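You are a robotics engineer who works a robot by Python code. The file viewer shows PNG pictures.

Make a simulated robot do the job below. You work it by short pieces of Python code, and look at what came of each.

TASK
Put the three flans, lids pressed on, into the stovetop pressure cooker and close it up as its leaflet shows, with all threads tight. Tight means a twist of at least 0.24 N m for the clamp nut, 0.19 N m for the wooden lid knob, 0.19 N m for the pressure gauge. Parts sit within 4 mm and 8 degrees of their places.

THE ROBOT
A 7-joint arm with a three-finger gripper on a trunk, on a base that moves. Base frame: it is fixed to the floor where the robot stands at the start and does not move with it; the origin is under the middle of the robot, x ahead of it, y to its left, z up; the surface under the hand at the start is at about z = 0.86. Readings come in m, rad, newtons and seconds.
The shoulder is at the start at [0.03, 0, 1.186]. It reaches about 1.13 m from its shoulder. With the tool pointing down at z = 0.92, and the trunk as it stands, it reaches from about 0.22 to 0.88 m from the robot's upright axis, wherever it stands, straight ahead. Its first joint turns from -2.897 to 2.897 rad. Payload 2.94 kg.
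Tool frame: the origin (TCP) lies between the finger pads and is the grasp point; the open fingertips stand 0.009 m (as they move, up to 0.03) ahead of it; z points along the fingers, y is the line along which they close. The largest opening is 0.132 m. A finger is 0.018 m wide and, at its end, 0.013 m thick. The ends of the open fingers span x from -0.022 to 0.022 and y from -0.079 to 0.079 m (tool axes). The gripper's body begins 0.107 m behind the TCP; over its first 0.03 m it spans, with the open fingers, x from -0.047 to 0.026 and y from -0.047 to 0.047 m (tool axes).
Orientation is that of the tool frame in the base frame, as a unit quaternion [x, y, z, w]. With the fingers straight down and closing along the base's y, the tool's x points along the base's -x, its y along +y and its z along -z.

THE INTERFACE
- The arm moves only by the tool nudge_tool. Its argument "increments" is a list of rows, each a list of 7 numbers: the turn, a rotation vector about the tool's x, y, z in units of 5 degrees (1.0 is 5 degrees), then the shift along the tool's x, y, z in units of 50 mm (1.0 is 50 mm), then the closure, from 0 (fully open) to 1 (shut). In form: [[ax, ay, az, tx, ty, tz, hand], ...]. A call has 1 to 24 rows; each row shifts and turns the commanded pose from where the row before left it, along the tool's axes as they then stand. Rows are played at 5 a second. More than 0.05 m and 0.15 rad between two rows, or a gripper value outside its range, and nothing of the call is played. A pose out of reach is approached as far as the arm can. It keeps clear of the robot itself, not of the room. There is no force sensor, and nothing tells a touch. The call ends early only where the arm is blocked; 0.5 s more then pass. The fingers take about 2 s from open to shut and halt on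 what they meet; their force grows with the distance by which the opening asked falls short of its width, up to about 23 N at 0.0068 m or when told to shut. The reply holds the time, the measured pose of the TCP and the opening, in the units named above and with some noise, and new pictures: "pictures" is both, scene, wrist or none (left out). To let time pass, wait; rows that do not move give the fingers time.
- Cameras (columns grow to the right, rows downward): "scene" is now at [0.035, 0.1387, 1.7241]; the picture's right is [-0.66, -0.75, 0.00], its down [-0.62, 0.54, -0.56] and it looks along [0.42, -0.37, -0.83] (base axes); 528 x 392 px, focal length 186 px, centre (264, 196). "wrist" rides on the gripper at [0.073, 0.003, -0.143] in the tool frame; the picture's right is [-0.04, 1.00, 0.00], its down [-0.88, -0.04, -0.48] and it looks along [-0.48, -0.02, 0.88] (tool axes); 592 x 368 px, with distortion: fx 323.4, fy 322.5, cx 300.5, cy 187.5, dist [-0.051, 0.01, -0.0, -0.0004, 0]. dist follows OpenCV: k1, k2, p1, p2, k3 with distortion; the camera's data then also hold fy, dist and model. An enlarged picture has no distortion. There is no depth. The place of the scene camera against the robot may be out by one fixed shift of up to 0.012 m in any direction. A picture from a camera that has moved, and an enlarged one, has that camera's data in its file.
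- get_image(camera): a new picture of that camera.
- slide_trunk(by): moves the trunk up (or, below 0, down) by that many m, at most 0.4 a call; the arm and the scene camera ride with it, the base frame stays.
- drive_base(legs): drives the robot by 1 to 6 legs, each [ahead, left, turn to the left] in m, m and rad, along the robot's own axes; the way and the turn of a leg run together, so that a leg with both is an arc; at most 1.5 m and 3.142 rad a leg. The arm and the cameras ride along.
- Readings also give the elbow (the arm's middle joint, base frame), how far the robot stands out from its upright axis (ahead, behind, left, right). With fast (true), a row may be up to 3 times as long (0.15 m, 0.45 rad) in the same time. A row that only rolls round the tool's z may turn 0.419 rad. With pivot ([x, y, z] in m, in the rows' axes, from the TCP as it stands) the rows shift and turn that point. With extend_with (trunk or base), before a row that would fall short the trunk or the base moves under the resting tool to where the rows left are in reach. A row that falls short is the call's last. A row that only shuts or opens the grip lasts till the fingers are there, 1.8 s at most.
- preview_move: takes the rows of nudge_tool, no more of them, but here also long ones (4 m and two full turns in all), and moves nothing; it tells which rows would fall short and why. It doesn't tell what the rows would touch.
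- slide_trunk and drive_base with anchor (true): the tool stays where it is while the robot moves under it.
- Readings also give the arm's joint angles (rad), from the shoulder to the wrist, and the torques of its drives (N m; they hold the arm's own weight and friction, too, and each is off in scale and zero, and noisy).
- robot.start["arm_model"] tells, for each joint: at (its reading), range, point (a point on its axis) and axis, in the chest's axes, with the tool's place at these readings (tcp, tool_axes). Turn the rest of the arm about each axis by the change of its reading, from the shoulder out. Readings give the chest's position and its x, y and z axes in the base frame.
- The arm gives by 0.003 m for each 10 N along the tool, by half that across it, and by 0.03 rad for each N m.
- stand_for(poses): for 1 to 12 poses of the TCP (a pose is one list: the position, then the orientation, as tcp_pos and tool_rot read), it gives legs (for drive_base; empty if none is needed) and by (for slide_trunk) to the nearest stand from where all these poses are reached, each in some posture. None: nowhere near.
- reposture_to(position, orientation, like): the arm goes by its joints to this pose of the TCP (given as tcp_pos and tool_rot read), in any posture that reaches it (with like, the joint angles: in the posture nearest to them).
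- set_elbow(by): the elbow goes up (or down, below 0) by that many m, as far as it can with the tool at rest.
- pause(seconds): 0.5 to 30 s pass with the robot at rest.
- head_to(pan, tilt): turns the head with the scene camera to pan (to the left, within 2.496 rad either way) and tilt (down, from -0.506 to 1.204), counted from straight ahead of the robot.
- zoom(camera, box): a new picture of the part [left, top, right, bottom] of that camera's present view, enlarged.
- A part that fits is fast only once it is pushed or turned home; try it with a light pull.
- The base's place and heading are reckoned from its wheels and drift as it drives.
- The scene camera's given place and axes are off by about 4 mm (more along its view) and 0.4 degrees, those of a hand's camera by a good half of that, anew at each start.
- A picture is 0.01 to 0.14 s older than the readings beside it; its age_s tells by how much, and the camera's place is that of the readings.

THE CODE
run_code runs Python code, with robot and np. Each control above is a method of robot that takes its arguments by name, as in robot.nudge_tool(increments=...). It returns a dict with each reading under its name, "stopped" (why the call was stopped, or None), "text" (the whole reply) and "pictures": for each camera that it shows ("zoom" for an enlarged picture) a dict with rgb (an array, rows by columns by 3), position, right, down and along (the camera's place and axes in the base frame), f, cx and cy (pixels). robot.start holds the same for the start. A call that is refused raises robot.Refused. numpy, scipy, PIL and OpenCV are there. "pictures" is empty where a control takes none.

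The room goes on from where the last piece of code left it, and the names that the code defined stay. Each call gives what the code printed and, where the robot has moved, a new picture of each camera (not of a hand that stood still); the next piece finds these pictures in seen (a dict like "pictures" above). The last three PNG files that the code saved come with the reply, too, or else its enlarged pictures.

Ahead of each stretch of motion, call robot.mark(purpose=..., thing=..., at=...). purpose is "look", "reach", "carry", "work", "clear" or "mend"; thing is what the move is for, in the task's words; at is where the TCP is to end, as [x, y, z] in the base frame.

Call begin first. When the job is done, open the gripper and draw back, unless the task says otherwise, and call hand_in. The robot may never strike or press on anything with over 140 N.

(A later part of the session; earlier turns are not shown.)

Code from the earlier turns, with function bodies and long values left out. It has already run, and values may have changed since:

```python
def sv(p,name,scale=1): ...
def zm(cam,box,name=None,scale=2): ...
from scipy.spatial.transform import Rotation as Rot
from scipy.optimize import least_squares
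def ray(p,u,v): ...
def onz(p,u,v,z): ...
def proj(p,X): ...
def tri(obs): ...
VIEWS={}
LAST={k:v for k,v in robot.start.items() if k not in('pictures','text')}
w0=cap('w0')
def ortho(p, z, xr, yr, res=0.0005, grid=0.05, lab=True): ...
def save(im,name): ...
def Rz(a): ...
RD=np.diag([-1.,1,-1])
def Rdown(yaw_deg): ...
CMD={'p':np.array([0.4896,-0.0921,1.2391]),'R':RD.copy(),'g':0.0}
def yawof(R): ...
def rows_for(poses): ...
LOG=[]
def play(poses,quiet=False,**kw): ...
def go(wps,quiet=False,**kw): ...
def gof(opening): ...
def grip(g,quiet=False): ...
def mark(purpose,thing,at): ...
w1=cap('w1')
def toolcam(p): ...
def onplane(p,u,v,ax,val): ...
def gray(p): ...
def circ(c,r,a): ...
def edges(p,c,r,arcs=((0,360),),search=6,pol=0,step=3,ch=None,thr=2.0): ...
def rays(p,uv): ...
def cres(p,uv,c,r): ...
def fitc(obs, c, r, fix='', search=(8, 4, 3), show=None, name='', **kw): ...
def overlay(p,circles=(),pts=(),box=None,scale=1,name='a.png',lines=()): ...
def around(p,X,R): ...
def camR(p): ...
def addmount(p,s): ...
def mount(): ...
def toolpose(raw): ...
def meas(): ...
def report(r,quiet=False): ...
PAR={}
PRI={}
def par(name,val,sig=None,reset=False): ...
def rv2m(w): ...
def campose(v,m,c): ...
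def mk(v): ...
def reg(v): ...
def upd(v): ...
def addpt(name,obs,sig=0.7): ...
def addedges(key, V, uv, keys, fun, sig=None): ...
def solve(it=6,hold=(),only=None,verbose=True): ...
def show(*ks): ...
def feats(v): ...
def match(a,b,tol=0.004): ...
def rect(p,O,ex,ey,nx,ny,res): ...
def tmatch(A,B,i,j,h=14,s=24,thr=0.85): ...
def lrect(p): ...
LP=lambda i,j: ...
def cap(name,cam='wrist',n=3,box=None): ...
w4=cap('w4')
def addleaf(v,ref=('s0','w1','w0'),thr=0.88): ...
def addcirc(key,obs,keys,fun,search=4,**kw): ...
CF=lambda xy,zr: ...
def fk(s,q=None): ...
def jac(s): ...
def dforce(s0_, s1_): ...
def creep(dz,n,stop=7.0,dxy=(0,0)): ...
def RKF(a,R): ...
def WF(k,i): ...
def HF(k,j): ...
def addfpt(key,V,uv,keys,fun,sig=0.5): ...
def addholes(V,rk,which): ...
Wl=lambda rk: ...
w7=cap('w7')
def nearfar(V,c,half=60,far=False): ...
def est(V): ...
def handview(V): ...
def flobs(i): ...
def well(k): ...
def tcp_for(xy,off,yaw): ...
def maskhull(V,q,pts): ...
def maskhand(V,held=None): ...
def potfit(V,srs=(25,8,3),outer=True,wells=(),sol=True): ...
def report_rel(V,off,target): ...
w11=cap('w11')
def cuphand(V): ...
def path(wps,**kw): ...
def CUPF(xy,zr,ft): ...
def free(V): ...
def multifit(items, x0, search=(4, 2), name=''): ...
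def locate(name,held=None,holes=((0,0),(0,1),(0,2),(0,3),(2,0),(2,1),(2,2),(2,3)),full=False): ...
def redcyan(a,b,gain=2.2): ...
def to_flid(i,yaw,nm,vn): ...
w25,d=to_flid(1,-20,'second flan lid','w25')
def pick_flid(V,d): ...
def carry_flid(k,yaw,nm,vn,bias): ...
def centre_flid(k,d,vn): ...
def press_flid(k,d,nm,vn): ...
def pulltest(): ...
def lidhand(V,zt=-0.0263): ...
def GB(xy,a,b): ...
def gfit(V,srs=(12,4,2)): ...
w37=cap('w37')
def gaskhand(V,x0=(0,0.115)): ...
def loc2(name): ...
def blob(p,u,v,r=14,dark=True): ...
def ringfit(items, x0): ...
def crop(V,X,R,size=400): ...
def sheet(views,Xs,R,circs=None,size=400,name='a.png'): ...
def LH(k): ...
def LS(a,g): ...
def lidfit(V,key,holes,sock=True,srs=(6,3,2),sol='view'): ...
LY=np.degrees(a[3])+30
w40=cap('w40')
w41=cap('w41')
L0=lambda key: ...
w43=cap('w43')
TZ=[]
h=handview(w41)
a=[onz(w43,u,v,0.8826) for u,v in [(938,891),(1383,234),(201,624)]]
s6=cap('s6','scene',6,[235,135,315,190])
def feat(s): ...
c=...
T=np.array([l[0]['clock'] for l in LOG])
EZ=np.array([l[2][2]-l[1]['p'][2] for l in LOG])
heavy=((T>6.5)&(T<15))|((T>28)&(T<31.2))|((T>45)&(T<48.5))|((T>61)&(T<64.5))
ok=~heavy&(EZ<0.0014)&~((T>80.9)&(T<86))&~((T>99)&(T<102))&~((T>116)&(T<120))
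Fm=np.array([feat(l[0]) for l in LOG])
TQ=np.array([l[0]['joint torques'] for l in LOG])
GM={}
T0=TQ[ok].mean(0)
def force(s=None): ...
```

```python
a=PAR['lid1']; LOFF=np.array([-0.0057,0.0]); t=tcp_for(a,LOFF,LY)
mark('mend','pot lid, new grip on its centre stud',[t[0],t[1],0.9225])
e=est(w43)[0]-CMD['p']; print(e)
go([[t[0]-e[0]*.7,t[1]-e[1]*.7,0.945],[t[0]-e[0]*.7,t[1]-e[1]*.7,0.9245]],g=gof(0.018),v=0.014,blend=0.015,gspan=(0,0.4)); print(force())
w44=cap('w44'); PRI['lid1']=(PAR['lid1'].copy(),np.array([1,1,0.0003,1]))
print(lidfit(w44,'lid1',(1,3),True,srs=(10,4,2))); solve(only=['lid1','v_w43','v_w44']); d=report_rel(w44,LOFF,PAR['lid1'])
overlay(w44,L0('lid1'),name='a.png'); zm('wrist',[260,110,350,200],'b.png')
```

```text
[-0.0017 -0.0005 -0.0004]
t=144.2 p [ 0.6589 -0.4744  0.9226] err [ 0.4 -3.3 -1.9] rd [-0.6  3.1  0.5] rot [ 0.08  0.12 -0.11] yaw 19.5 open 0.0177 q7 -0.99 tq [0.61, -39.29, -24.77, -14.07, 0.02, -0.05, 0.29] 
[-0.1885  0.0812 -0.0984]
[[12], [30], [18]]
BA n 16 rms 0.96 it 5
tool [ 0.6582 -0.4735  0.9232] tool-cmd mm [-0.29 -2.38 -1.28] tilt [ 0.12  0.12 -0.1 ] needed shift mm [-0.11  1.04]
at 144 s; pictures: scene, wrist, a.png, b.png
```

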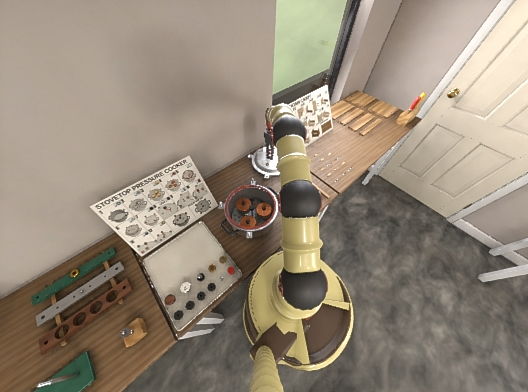

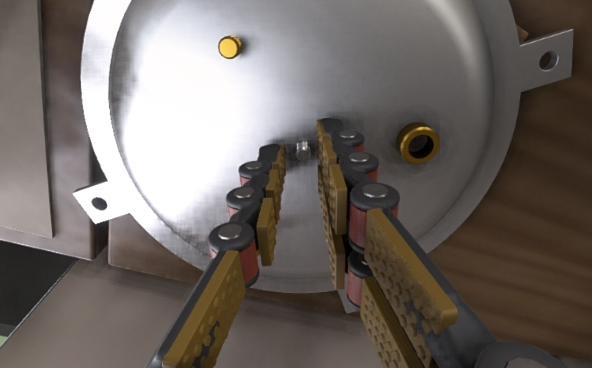

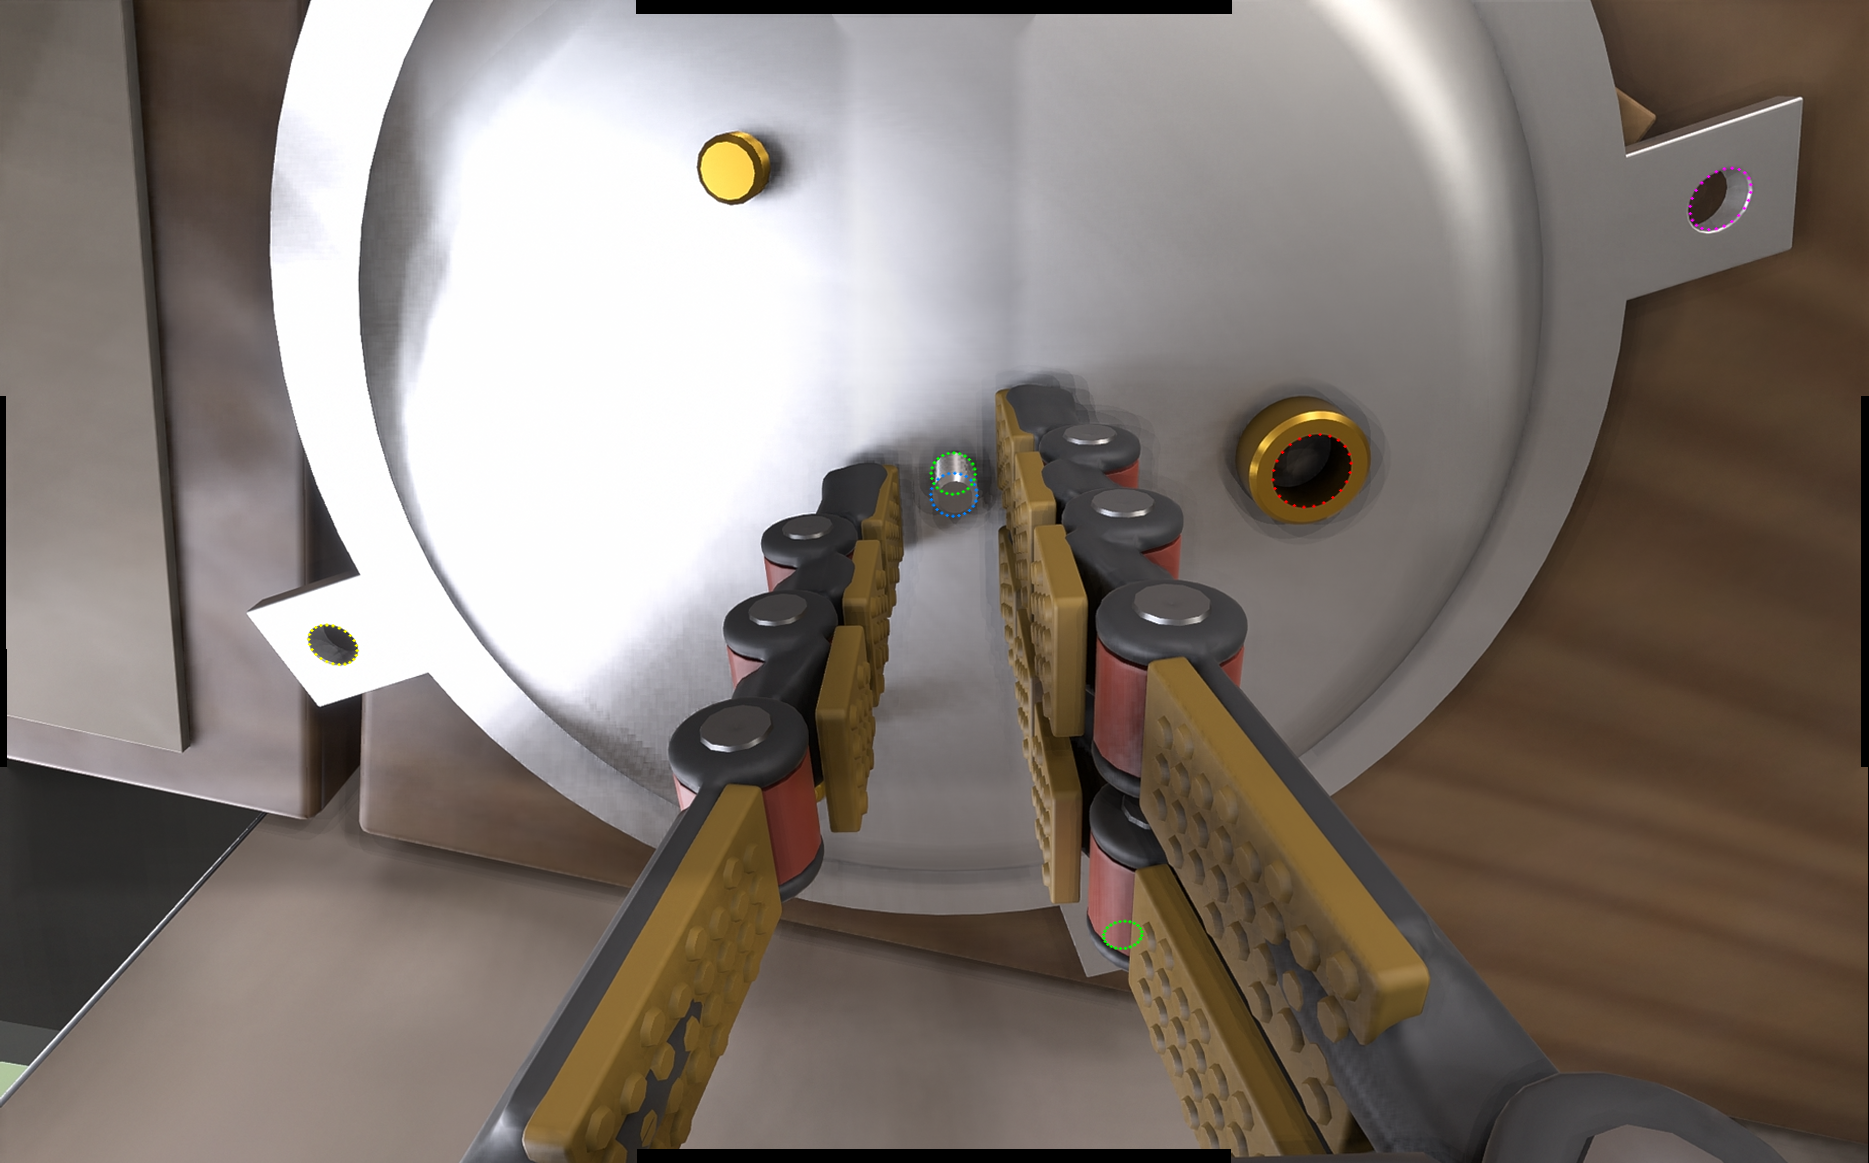

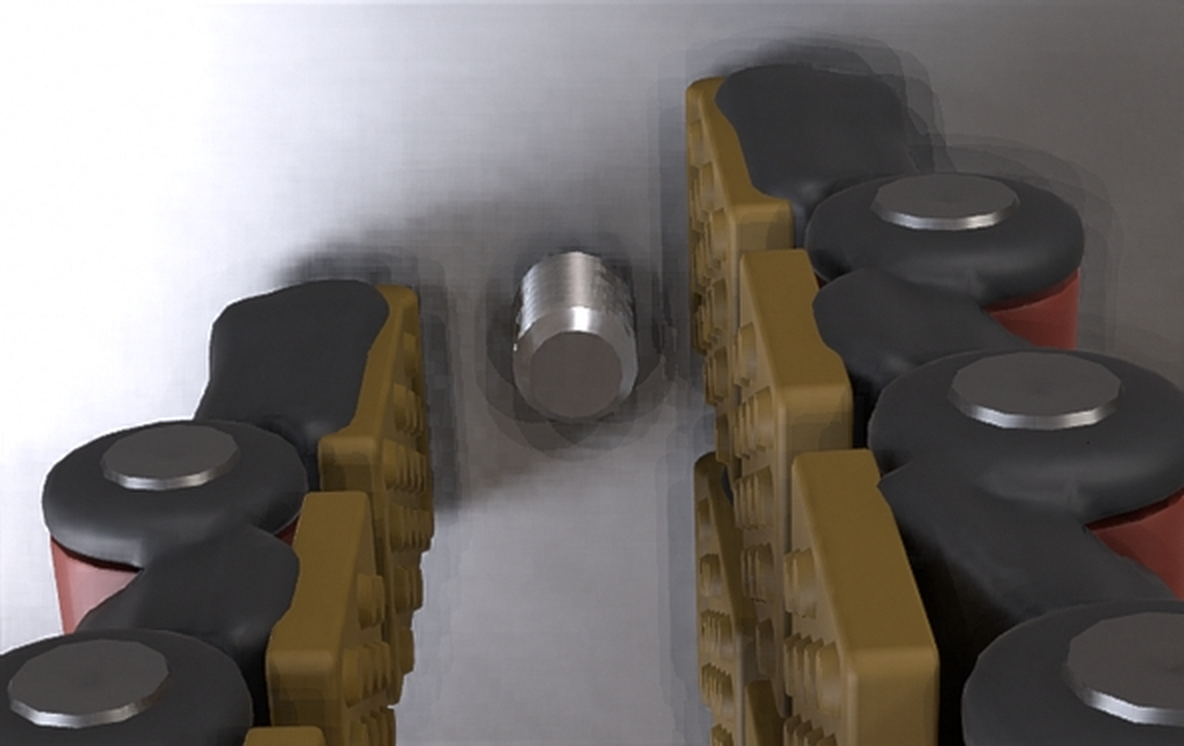

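```python
c=CMD['p']+[0,0.0006,-0.0013]
play([(c,CMD['R'],CMD['g']),(c,CMD['R'],1.0)]); print(force())
pA=zm('wrist',[260,110,350,200]); w45=cap('w45')
if LAST['opening']>0.005:
    go([CMD['p']+[0,0,0.005]],v=0.002); print(force())
    pB=zm('wrist',[260,110,350,200],'b.png'); w46=cap('w46'); save(redcyan(w45,w46,1.0),'a.png')
else: sv(pA,'b.png',2)
```

```text
t=145.8 p [ 0.659  -0.4704  0.9209] err [ 0.6  0.1 -2.3] rd [-0.3  0.3  0.9] rot [ 0.08 -0.03  0.01] yaw 19.6 open 0.0077 q7 -0.99 tq [3.35, -40.46, -25.24, -13.57, -0.62, 0.36, 0.27] 
[ 2.9698  1.4684 -1.8686]
t=147.2 p [ 0.6572 -0.4704  0.9251] err [-1.2  0.1 -3.1] rd [-0.3  1.   0.8] rot [ 0.22 -0.08 -0.17] yaw 19.4 open 0.0077 q7 -0.99 tq [0.37, -45.55, -30.04, -16.97, -0.08, 0.12, 0.32] 
[ 0.4623 -0.1103 -9.0442]
at 147 s; pictures: scene, wrist, b.png, a.png
```

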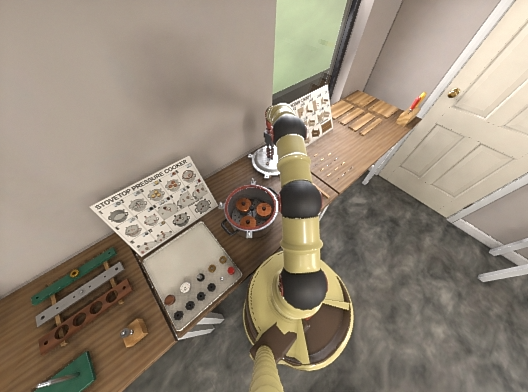

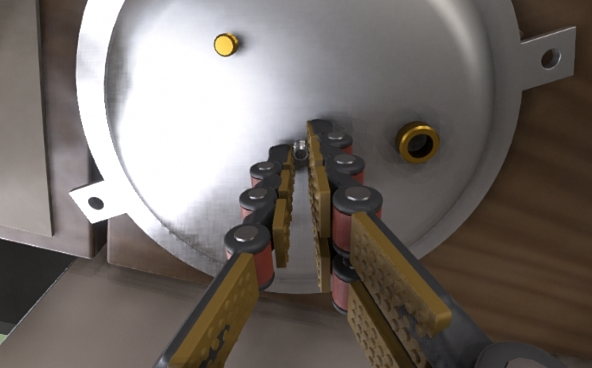

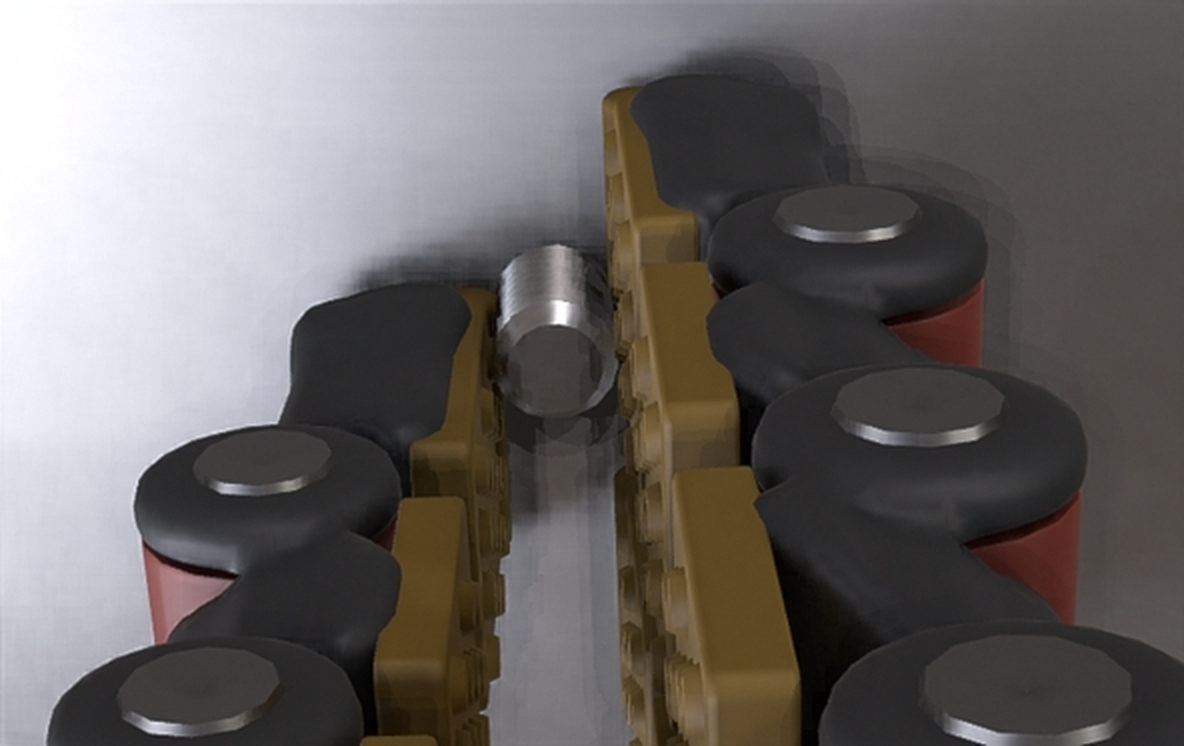

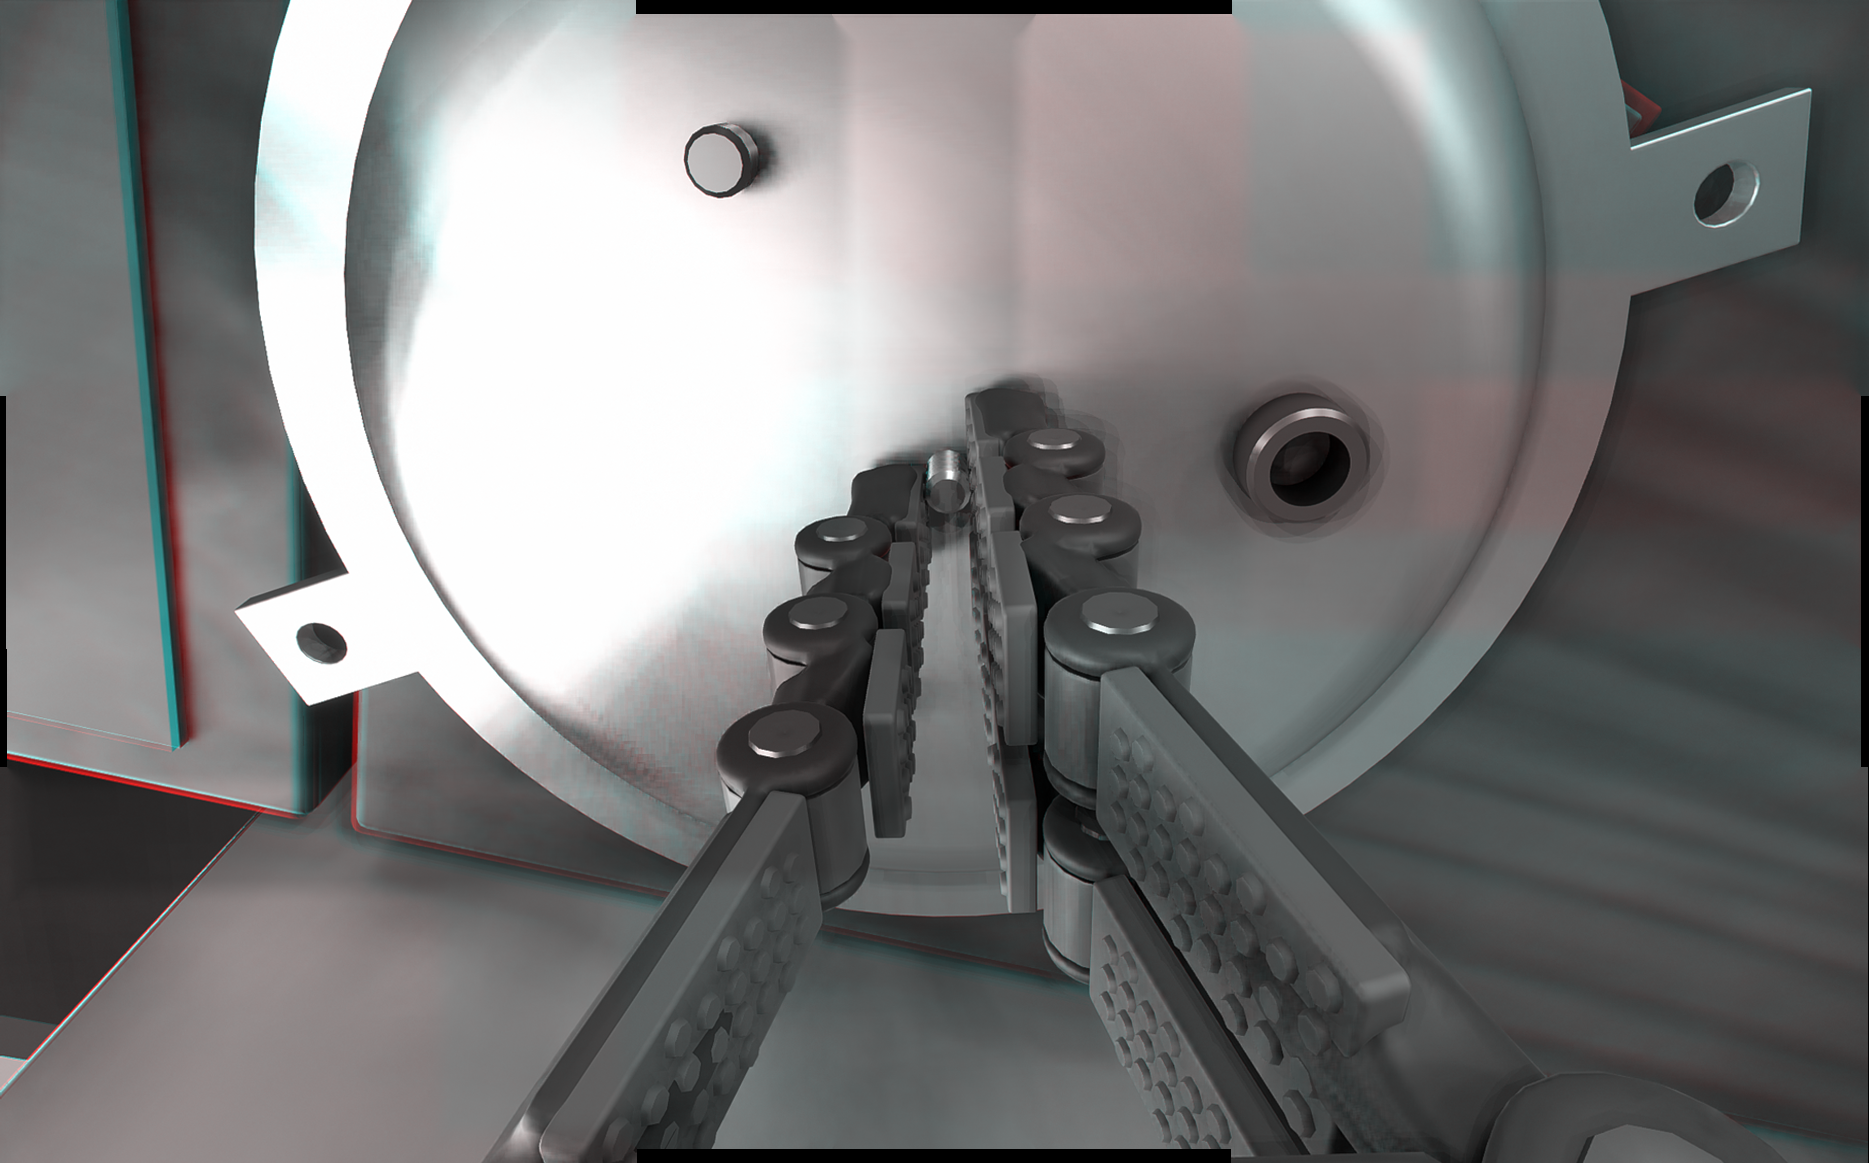

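```python
fl=fitc([(w40,((-20,30),(60,110),(250,290))),(w0,((150,280),)),(w37,((150,280),))],[*PAR['lid0'][:2],0.8826],0.1267,fix='xyz',name='flange',search=(5,3,2))
fi=fitc([(w40,((60,110),(230,290))),(w0,((150,280),)),(w37,((150,280),))],[*PAR['lid0'][:2],0.8826],0.110,fix='xyz',name='dome foot',search=(8,3,2))
def tview(V,x):
    Rr=rv2m([x[4],x[5],0])@Rz(x[3]); q=dict(V); gray(V); q['G']=V['G']; q['position']=Rr.T@(V['position']-x[:3])
    for k in('right','down','along'): q[k]=Rr.T@V[k]
    return q
def bodyfit(views,feats,x0,srs=(6,3,2),free_=(0,1,2,3,4,5),prior=None):
    # feats: (cx,cy,cz,r,arcs,kw) in the body's frame; x=(x,y,z,yaw,tilt x,tilt y)
    x=np.array(x0,float); fr=list(free_)
    for sr in srs:
        E=[(V,ft,edges(tview(V,x),np.array(ft[:3]),ft[3],ft[4],sr,**ft[5])) for V in views for ft in feats]
        E=[e for e in E if len(e[2])]
        def f(y):
            z=x.copy(); z[fr]=y; T={id(V):tview(V,z) for V in views}
            r=[cres(T[id(V)],e,ft[:3],ft[3]) for V,ft,e in E]
            if prior is not None: r.append((z-np.array(x0))/np.array(prior))
            return np.concatenate(r)
        x[fr]=least_squares(f,x[fr],loss='cauchy',f_scale=max(0.7,sr/5),x_scale=1e-3).x
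    res=f(x[fr]); print('pose mm',np.round(x[:3]*1e3,2),'yaw,tilts deg',np.round(np.degrees(x[3:]),2),[len(e[2]) for e in E],'med %.2f'%np.median(np.abs(res))); return x
ALL=((0,360),)
def lidfeats(holes,rim):
    g=PAR['lidg']; z=np.zeros(4)
    return [(*LH(k)(z,g),ALL,dict(pol=1,step=12)) for k in holes]+[(*LS(z,g),ALL,dict(pol=1,step=12)),(0,0,0,fl[3],rim,{})]
RIM=((58,125),(238,300),(325,375))
def lidhand2(V,x0):
    V2=dict(V,valid=np.ones_like(V['valid'])); maskhand(V2); return bodyfit([handview(V2)],lidfeats((1,3),RIM),x0)
xh=lidhand2(w46,[-0.0062,0,-0.0385,np.radians(-9.6-19.6),0,0])
def minjerk(q,R=None,n=20):
    s=np.arange(1,n+1)/n; s=s**3*(10-15*s+6*s*s); R0=CMD['R']; rv=Rot.from_matrix((R0 if R is None else R)@R0.T).as_rotvec()
    return [(CMD['p']+(np.array(q)-CMD['p'])*u,rv2m(rv*u)@R0,CMD['g']) for u in s]
mark('carry','pot lid',[0.426,-0.120,1.033])
play(minjerk(CMD['p']+[0,0,0.025],n=7)); print(force())
w47=cap('w47'); xh=lidhand2(w47,xh); save(redcyan(w46,w47,1.0),'a.png')
```

```text
flange c [ 0.6463 -0.4607  0.8826] r 0.1269 n [36, 40, 40] med|res| 0.16 px inl 0.93
dome foot c [ 0.6463 -0.4607  0.8826] r 0.1116 n [26, 44, 43] med|res| 0.24 px inl 0.91
pose mm [ -6.6   -0.14 -39.22] yaw,tilts deg [-29.15  -0.02   0.01] [28, 30, 30, 30] med 0.26
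t=148.8 p [ 0.6586 -0.4718  0.9527] err [ 0.1 -1.3 -0.5] rd [-0.3  2.1 -0.6] rot [ 0.2   0.01 -0.06] yaw 19.5 open 0.0077 q7 -0.99 tq [-0.05, -46.62, -30.34, -16.57, -0.12, 0.13, 0.3] 
[ 0.7062 -0.3469 -9.4032]
pose mm [ -6.61  -0.12 -39.21] yaw,tilts deg [-29.15  -0.     0.01] [30, 30, 30, 30] med 0.26
at 149 s; pictures: scene, wrist, a.png
```

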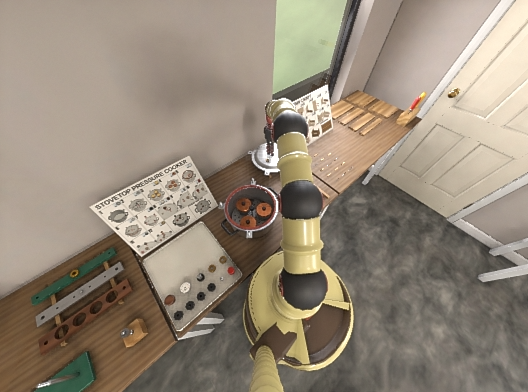

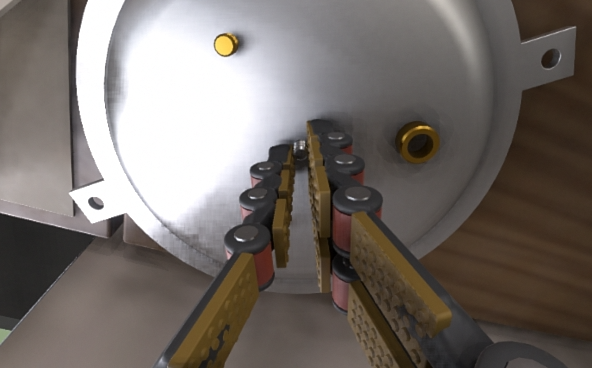

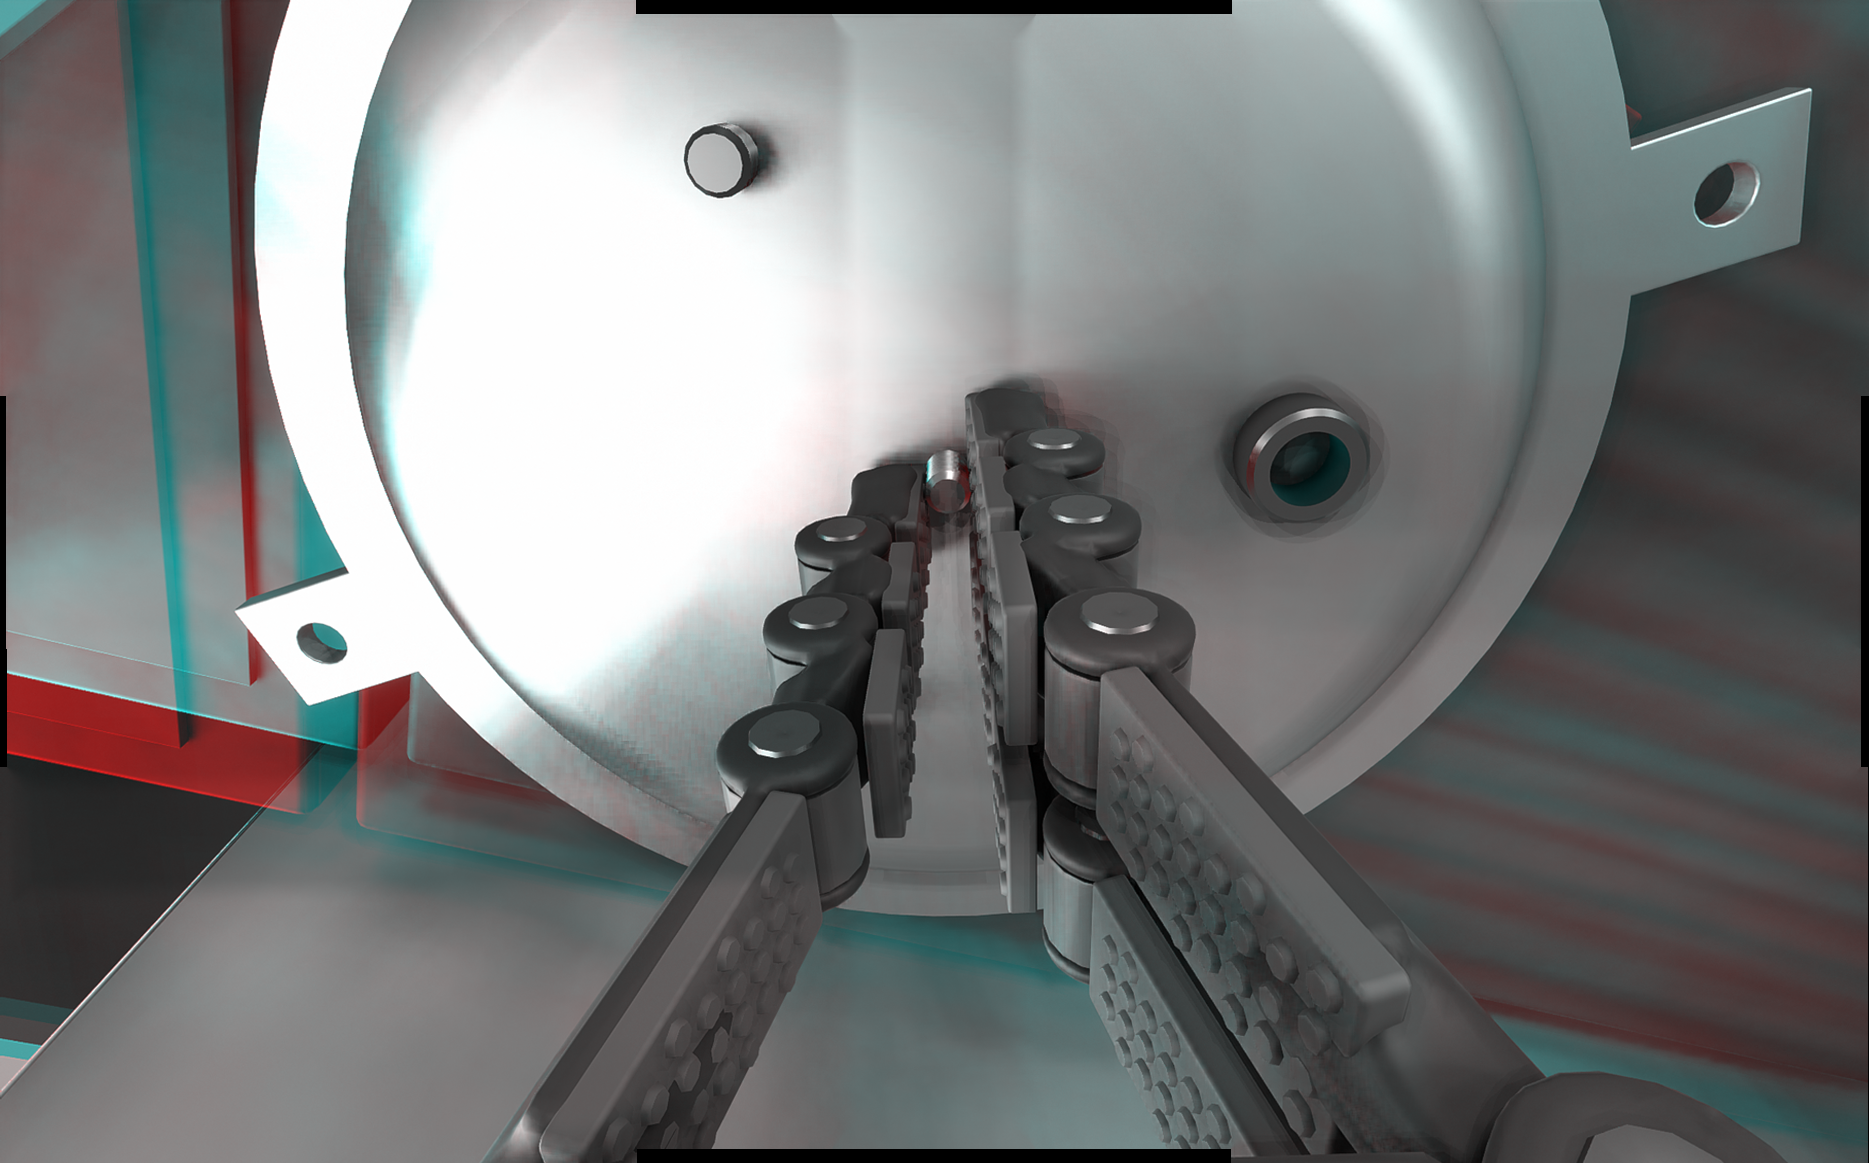

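```python
PY=np.mean([np.degrees(np.arctan2(*(PAR[k][:2]-PAR['pot'])[::-1]))+o for k,o in(('stFR',45),('stFL',-45))]); print(PY)
yaw=PY-np.degrees(xh[3]); t=tcp_for(PAR['pot'],xh,yaw); print(t,yaw)
def mj(s): s=np.clip(s,0,1); return s**3*(10-15*s+6*s*s)
c=CMD['p'].copy(); y0=yawof(CMD['R']); poses=[]
for s in np.arange(1,25)/24:
    u=mj((s-0.17)/0.83); z=c[2]+(1.082-c[2])*mj(s/0.5)-0.017*mj((s-0.72)/0.28)
    poses.append((np.array([*(c[:2]+(t-c[:2])*u),z]),Rdown(y0+(yaw-y0)*u),1.0))
print(max(np.linalg.norm(r[3:6]) for r in rows_for(poses)))
play(poses); print(force())
w48=cap('w48'); xh=lidhand2(w48,xh); sv(w48,'a.png')
s7=cap('s7','scene',6,[207,172,295,237]); sv(s7,'b.png',2)
```

```text
2.189198892062034
[ 0.427  -0.1196] 31.339283203381598
0.7867450081979289
t=154.5 p [ 0.4274 -0.1194  1.0637] err [ 0.4  0.2 -1.3] rd [-1.1  0.1 -1.3] rot [-0.04 -0.01  0.14] yaw 31.5 open 0.0077 q7 -0.84 tq [-0.06, -19.79, -21.83, -14.54, -0.02, 0.23, 0.16] 
[ 0.7824 -0.3679 -9.4644]
pose mm [ -6.68  -0.1  -39.27] yaw,tilts deg [-29.16   0.03   0.08] [27, 25, 30, 30] med 0.24
at 155 s; pictures: scene, wrist, a.png, b.png
```

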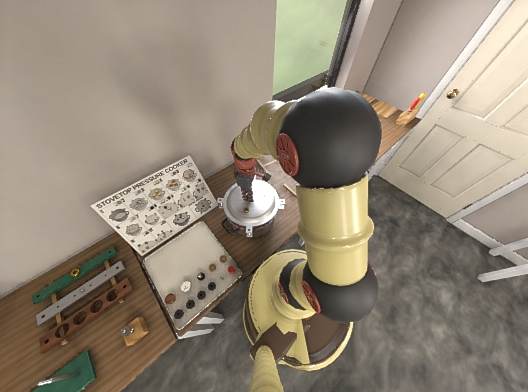

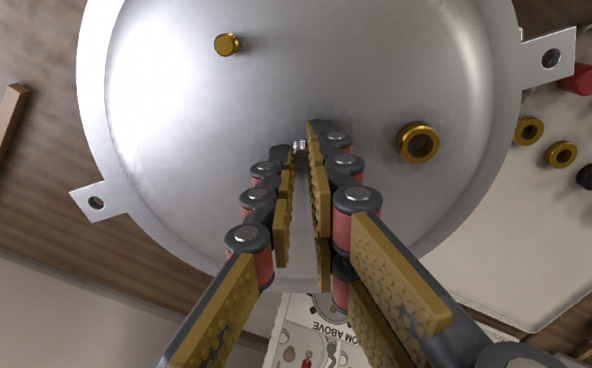

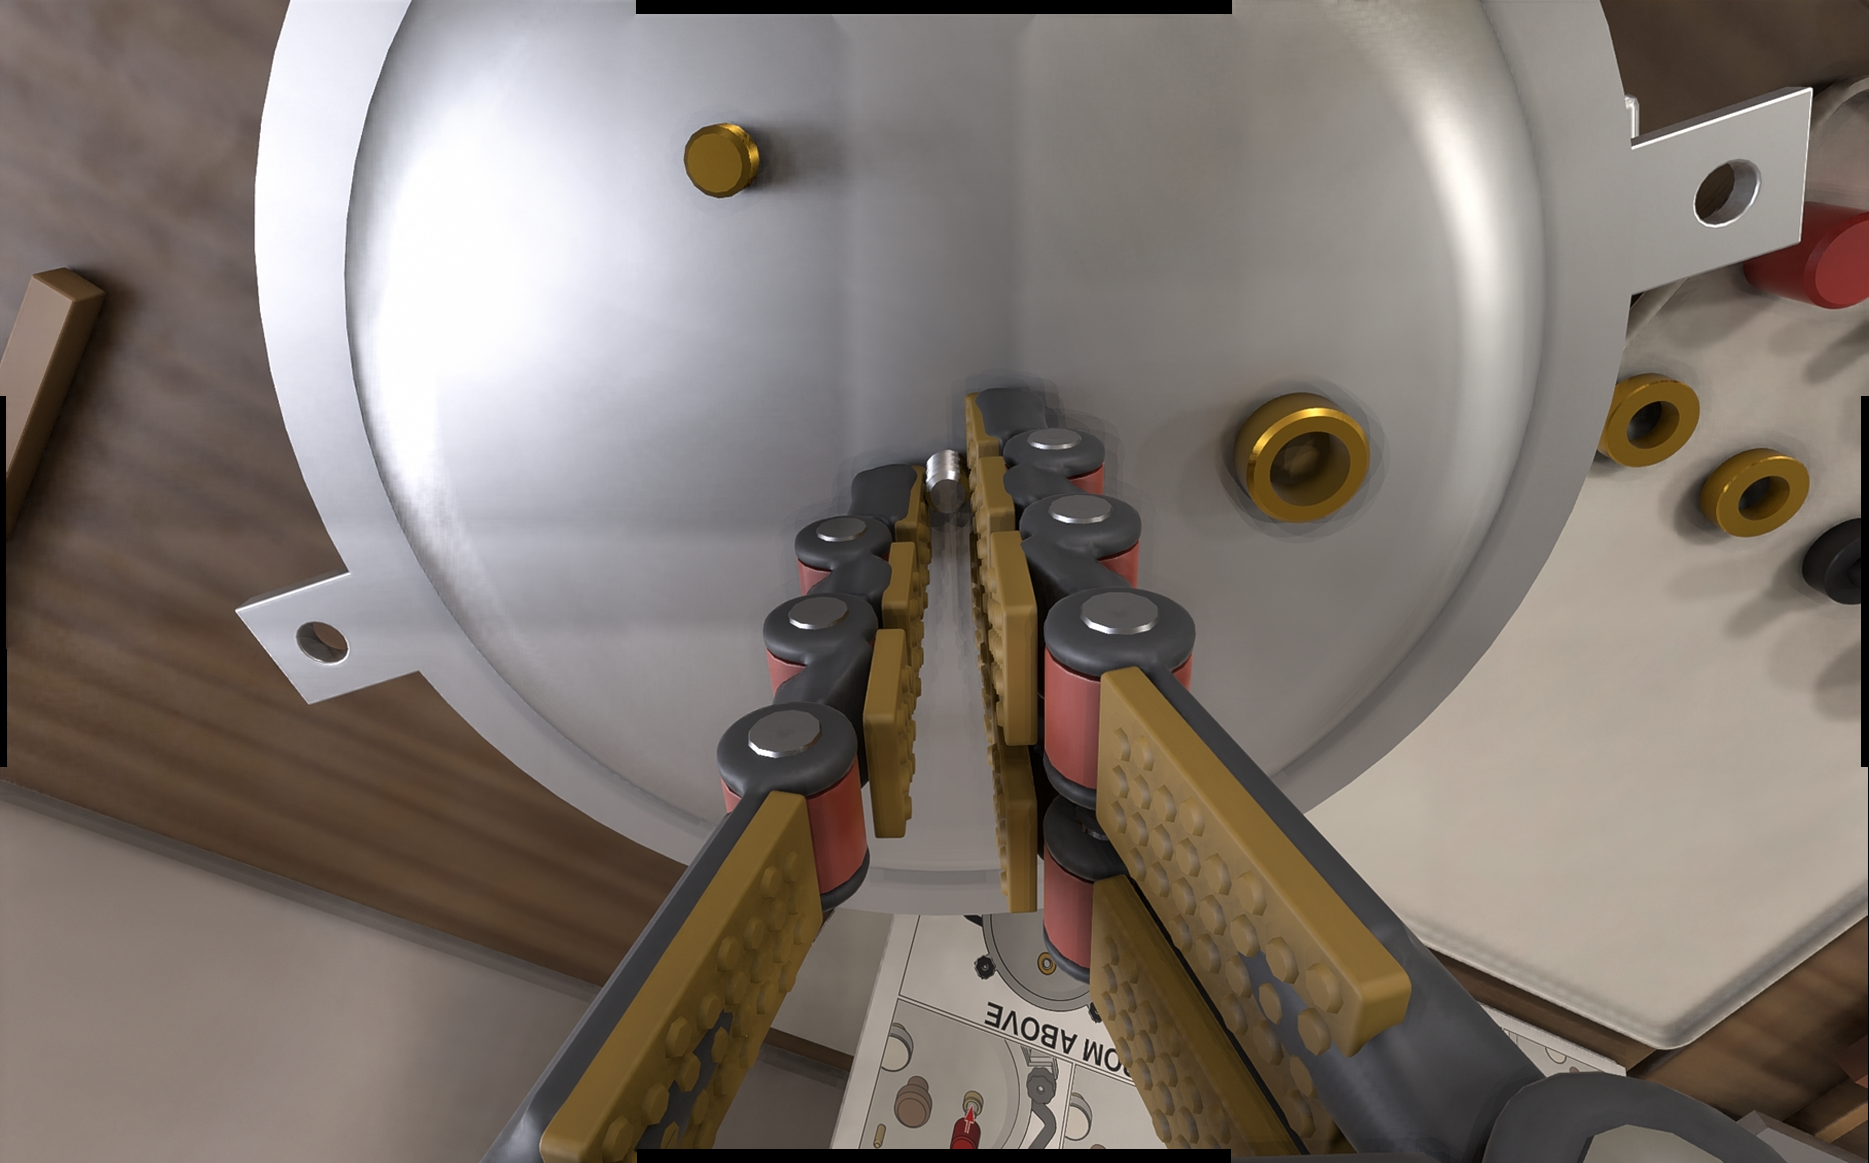

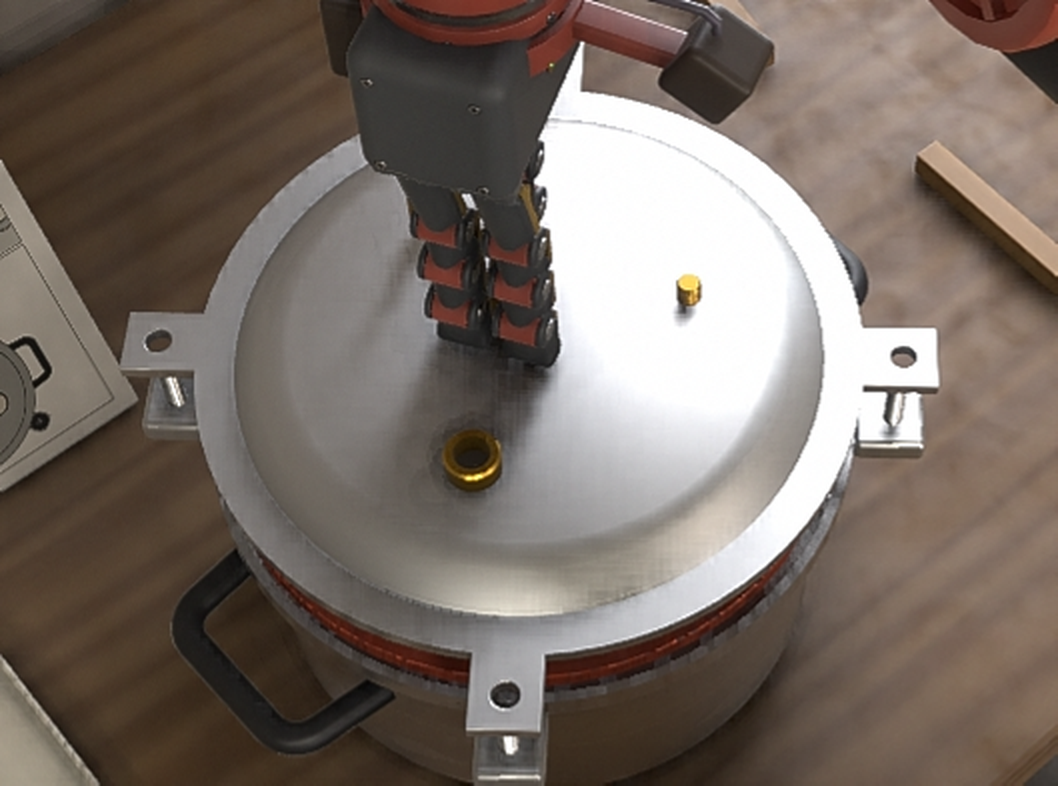

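```python
for i,o in enumerate([[('w4',1601,54),('w7',1723,122),('w11',64,464),('w25',140,311)],[('w4',1757,55),('w11',97,255),('w25',398,179)]]):
    X,e=tri([(VIEWS[a],u,v) for a,u,v in o]); print(X,e*1e3); par('ring%d'%i,X[:2])
par('ringtop',[X[2],0.0088])
RV={0:[w4,w7,w11,w25],1:[w4,w11,w25]}
def ringobs(V,i,sr): return addcirc('ring%d'%i,[V],['ring%d'%i,'ringtop'],CF,sr,pol=1,step=8)
for sr in(5,3,2):
    print([ringobs(V,i,sr) for i in(0,1) for V in RV[i]]); solve()
show('ring0','ring1','ringtop')
def loc48(V):
    maskhand(V); h=handview(V); a=np.linspace(0,6.283,40); maskhull(V,h,circ([xh[0],xh[1],xh[2]],0.128,a))
    n=addleaf(V['name'],thr=0.88)
    for sr in(7,3,2): m=[ringobs(V,i,sr) for i in(0,1)]; solve(only=['v_'+V['name']],verbose=False)
    print('leaf',n,m,np.round(solve.sd['v_'+V['name']][:3]*1e3,2))
def lidworld(V,xh):
    p,R=est(V); A=R@RD; c=p+A@xh[:3]; Rl=A@rv2m([xh[4],xh[5],0])@Rz(xh[3])
    for k in range(4):
        an=np.pi/4+k*np.pi/2; hb=c+Rl@np.array([0.1417*np.cos(an),0.1417*np.sin(an),-0.0055]); st=stud(k)
        print('  hole',k,'off stud mm',np.round((hb-st)*1e3,2))
    yw=np.degrees(np.arctan2(Rl[1,0],Rl[0,0])); print('lid',c,'yaw',round(yw,3),'tool-cmd',np.round((p-CMD['p'])*1e3,2)); return c,yw
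def stud(k): an=np.radians(PY)+np.pi/4+k*np.pi/2; return np.array([PAR['pot'][0]+0.1417*np.cos(an),PAR['pot'][1]+0.1417*np.sin(an),1.0124])
loc48(w48); lc,ly=lidworld(w48,xh)
overlay(w48,[CF(PAR['ring%d'%i],PAR['ringtop']) for i in(0,1)],box=[1560,340,1869,620],scale=3,name='a.png')
for sr in(5,3): addcirc('pot_out',[(s7,((105,125),(150,215)))],['pot','pot_out'],CF,sr,pol=-1); 
print(addleaf('s7')); solve(only=['v_s7'])
x=bodyfit([s7],[(*LH(k)(np.zeros(4),PAR['lidg']),ALL,dict(pol=1,step=12)) for k in(0,1,2)]+[(0,0,0,fl[3],((-35,-5),(15,35),(240,300)),{})],[*lc,np.radians(ly),0,0],free_=(0,1,3),srs=(3,2))
overlay(s7,[[*stud(k)[:2],z,0.004] for k in range(3) for z in(1.0124,0.98)]+[CF(PAR['pot'],PAR['pot_out'])],scale=3,name='b.png')
```

```text
[0.3473 0.1348 0.8911] [25.6027 31.5504  6.8427  6.3257]
[0.3405 0.1729 0.8749] [0.6181 0.5582 0.1267]
[[0], [0], [17], [4], [29], [45], [45]]
BA n 607 rms 0.54 it 6
[[0], [0], [15], [3], [45], [45], [45]]
BA n 607 rms 0.53 it 6
[[0], [0], [13], [1], [45], [45], [43]]
BA n 607 rms 0.52 it 6
ring0 [0.3475 0.1349] sd mm [0.32 0.32]
ring1 [0.341  0.1737] sd mm [0.32 0.33]
ringtop [0.8772 0.0087] sd mm [0.61 0.01]
leaf 2 [[0], [45]] [0.4  0.42 0.27]
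  hole 0 off stud mm [-0.67 -0.27  6.38]
  hole 1 off stud mm [-0.64 -0.83  6.7 ]
  hole 2 off stud mm [-0.08 -0.81  6.96]
  hole 3 off stud mm [-0.1  -0.24  6.65]
lid [ 0.4211 -0.1236  1.0246] yaw 2.35 tool-cmd [-0.27 -0.41 -1.16]
2
BA n 6 rms 0.46 it 4
pose mm [ 421.25 -123.84 1024.57] yaw,tilts deg [2.47 0.   0.  ] [30, 30, 30, 28] med 0.30
at 155 s; pictures: a.png, b.png
```

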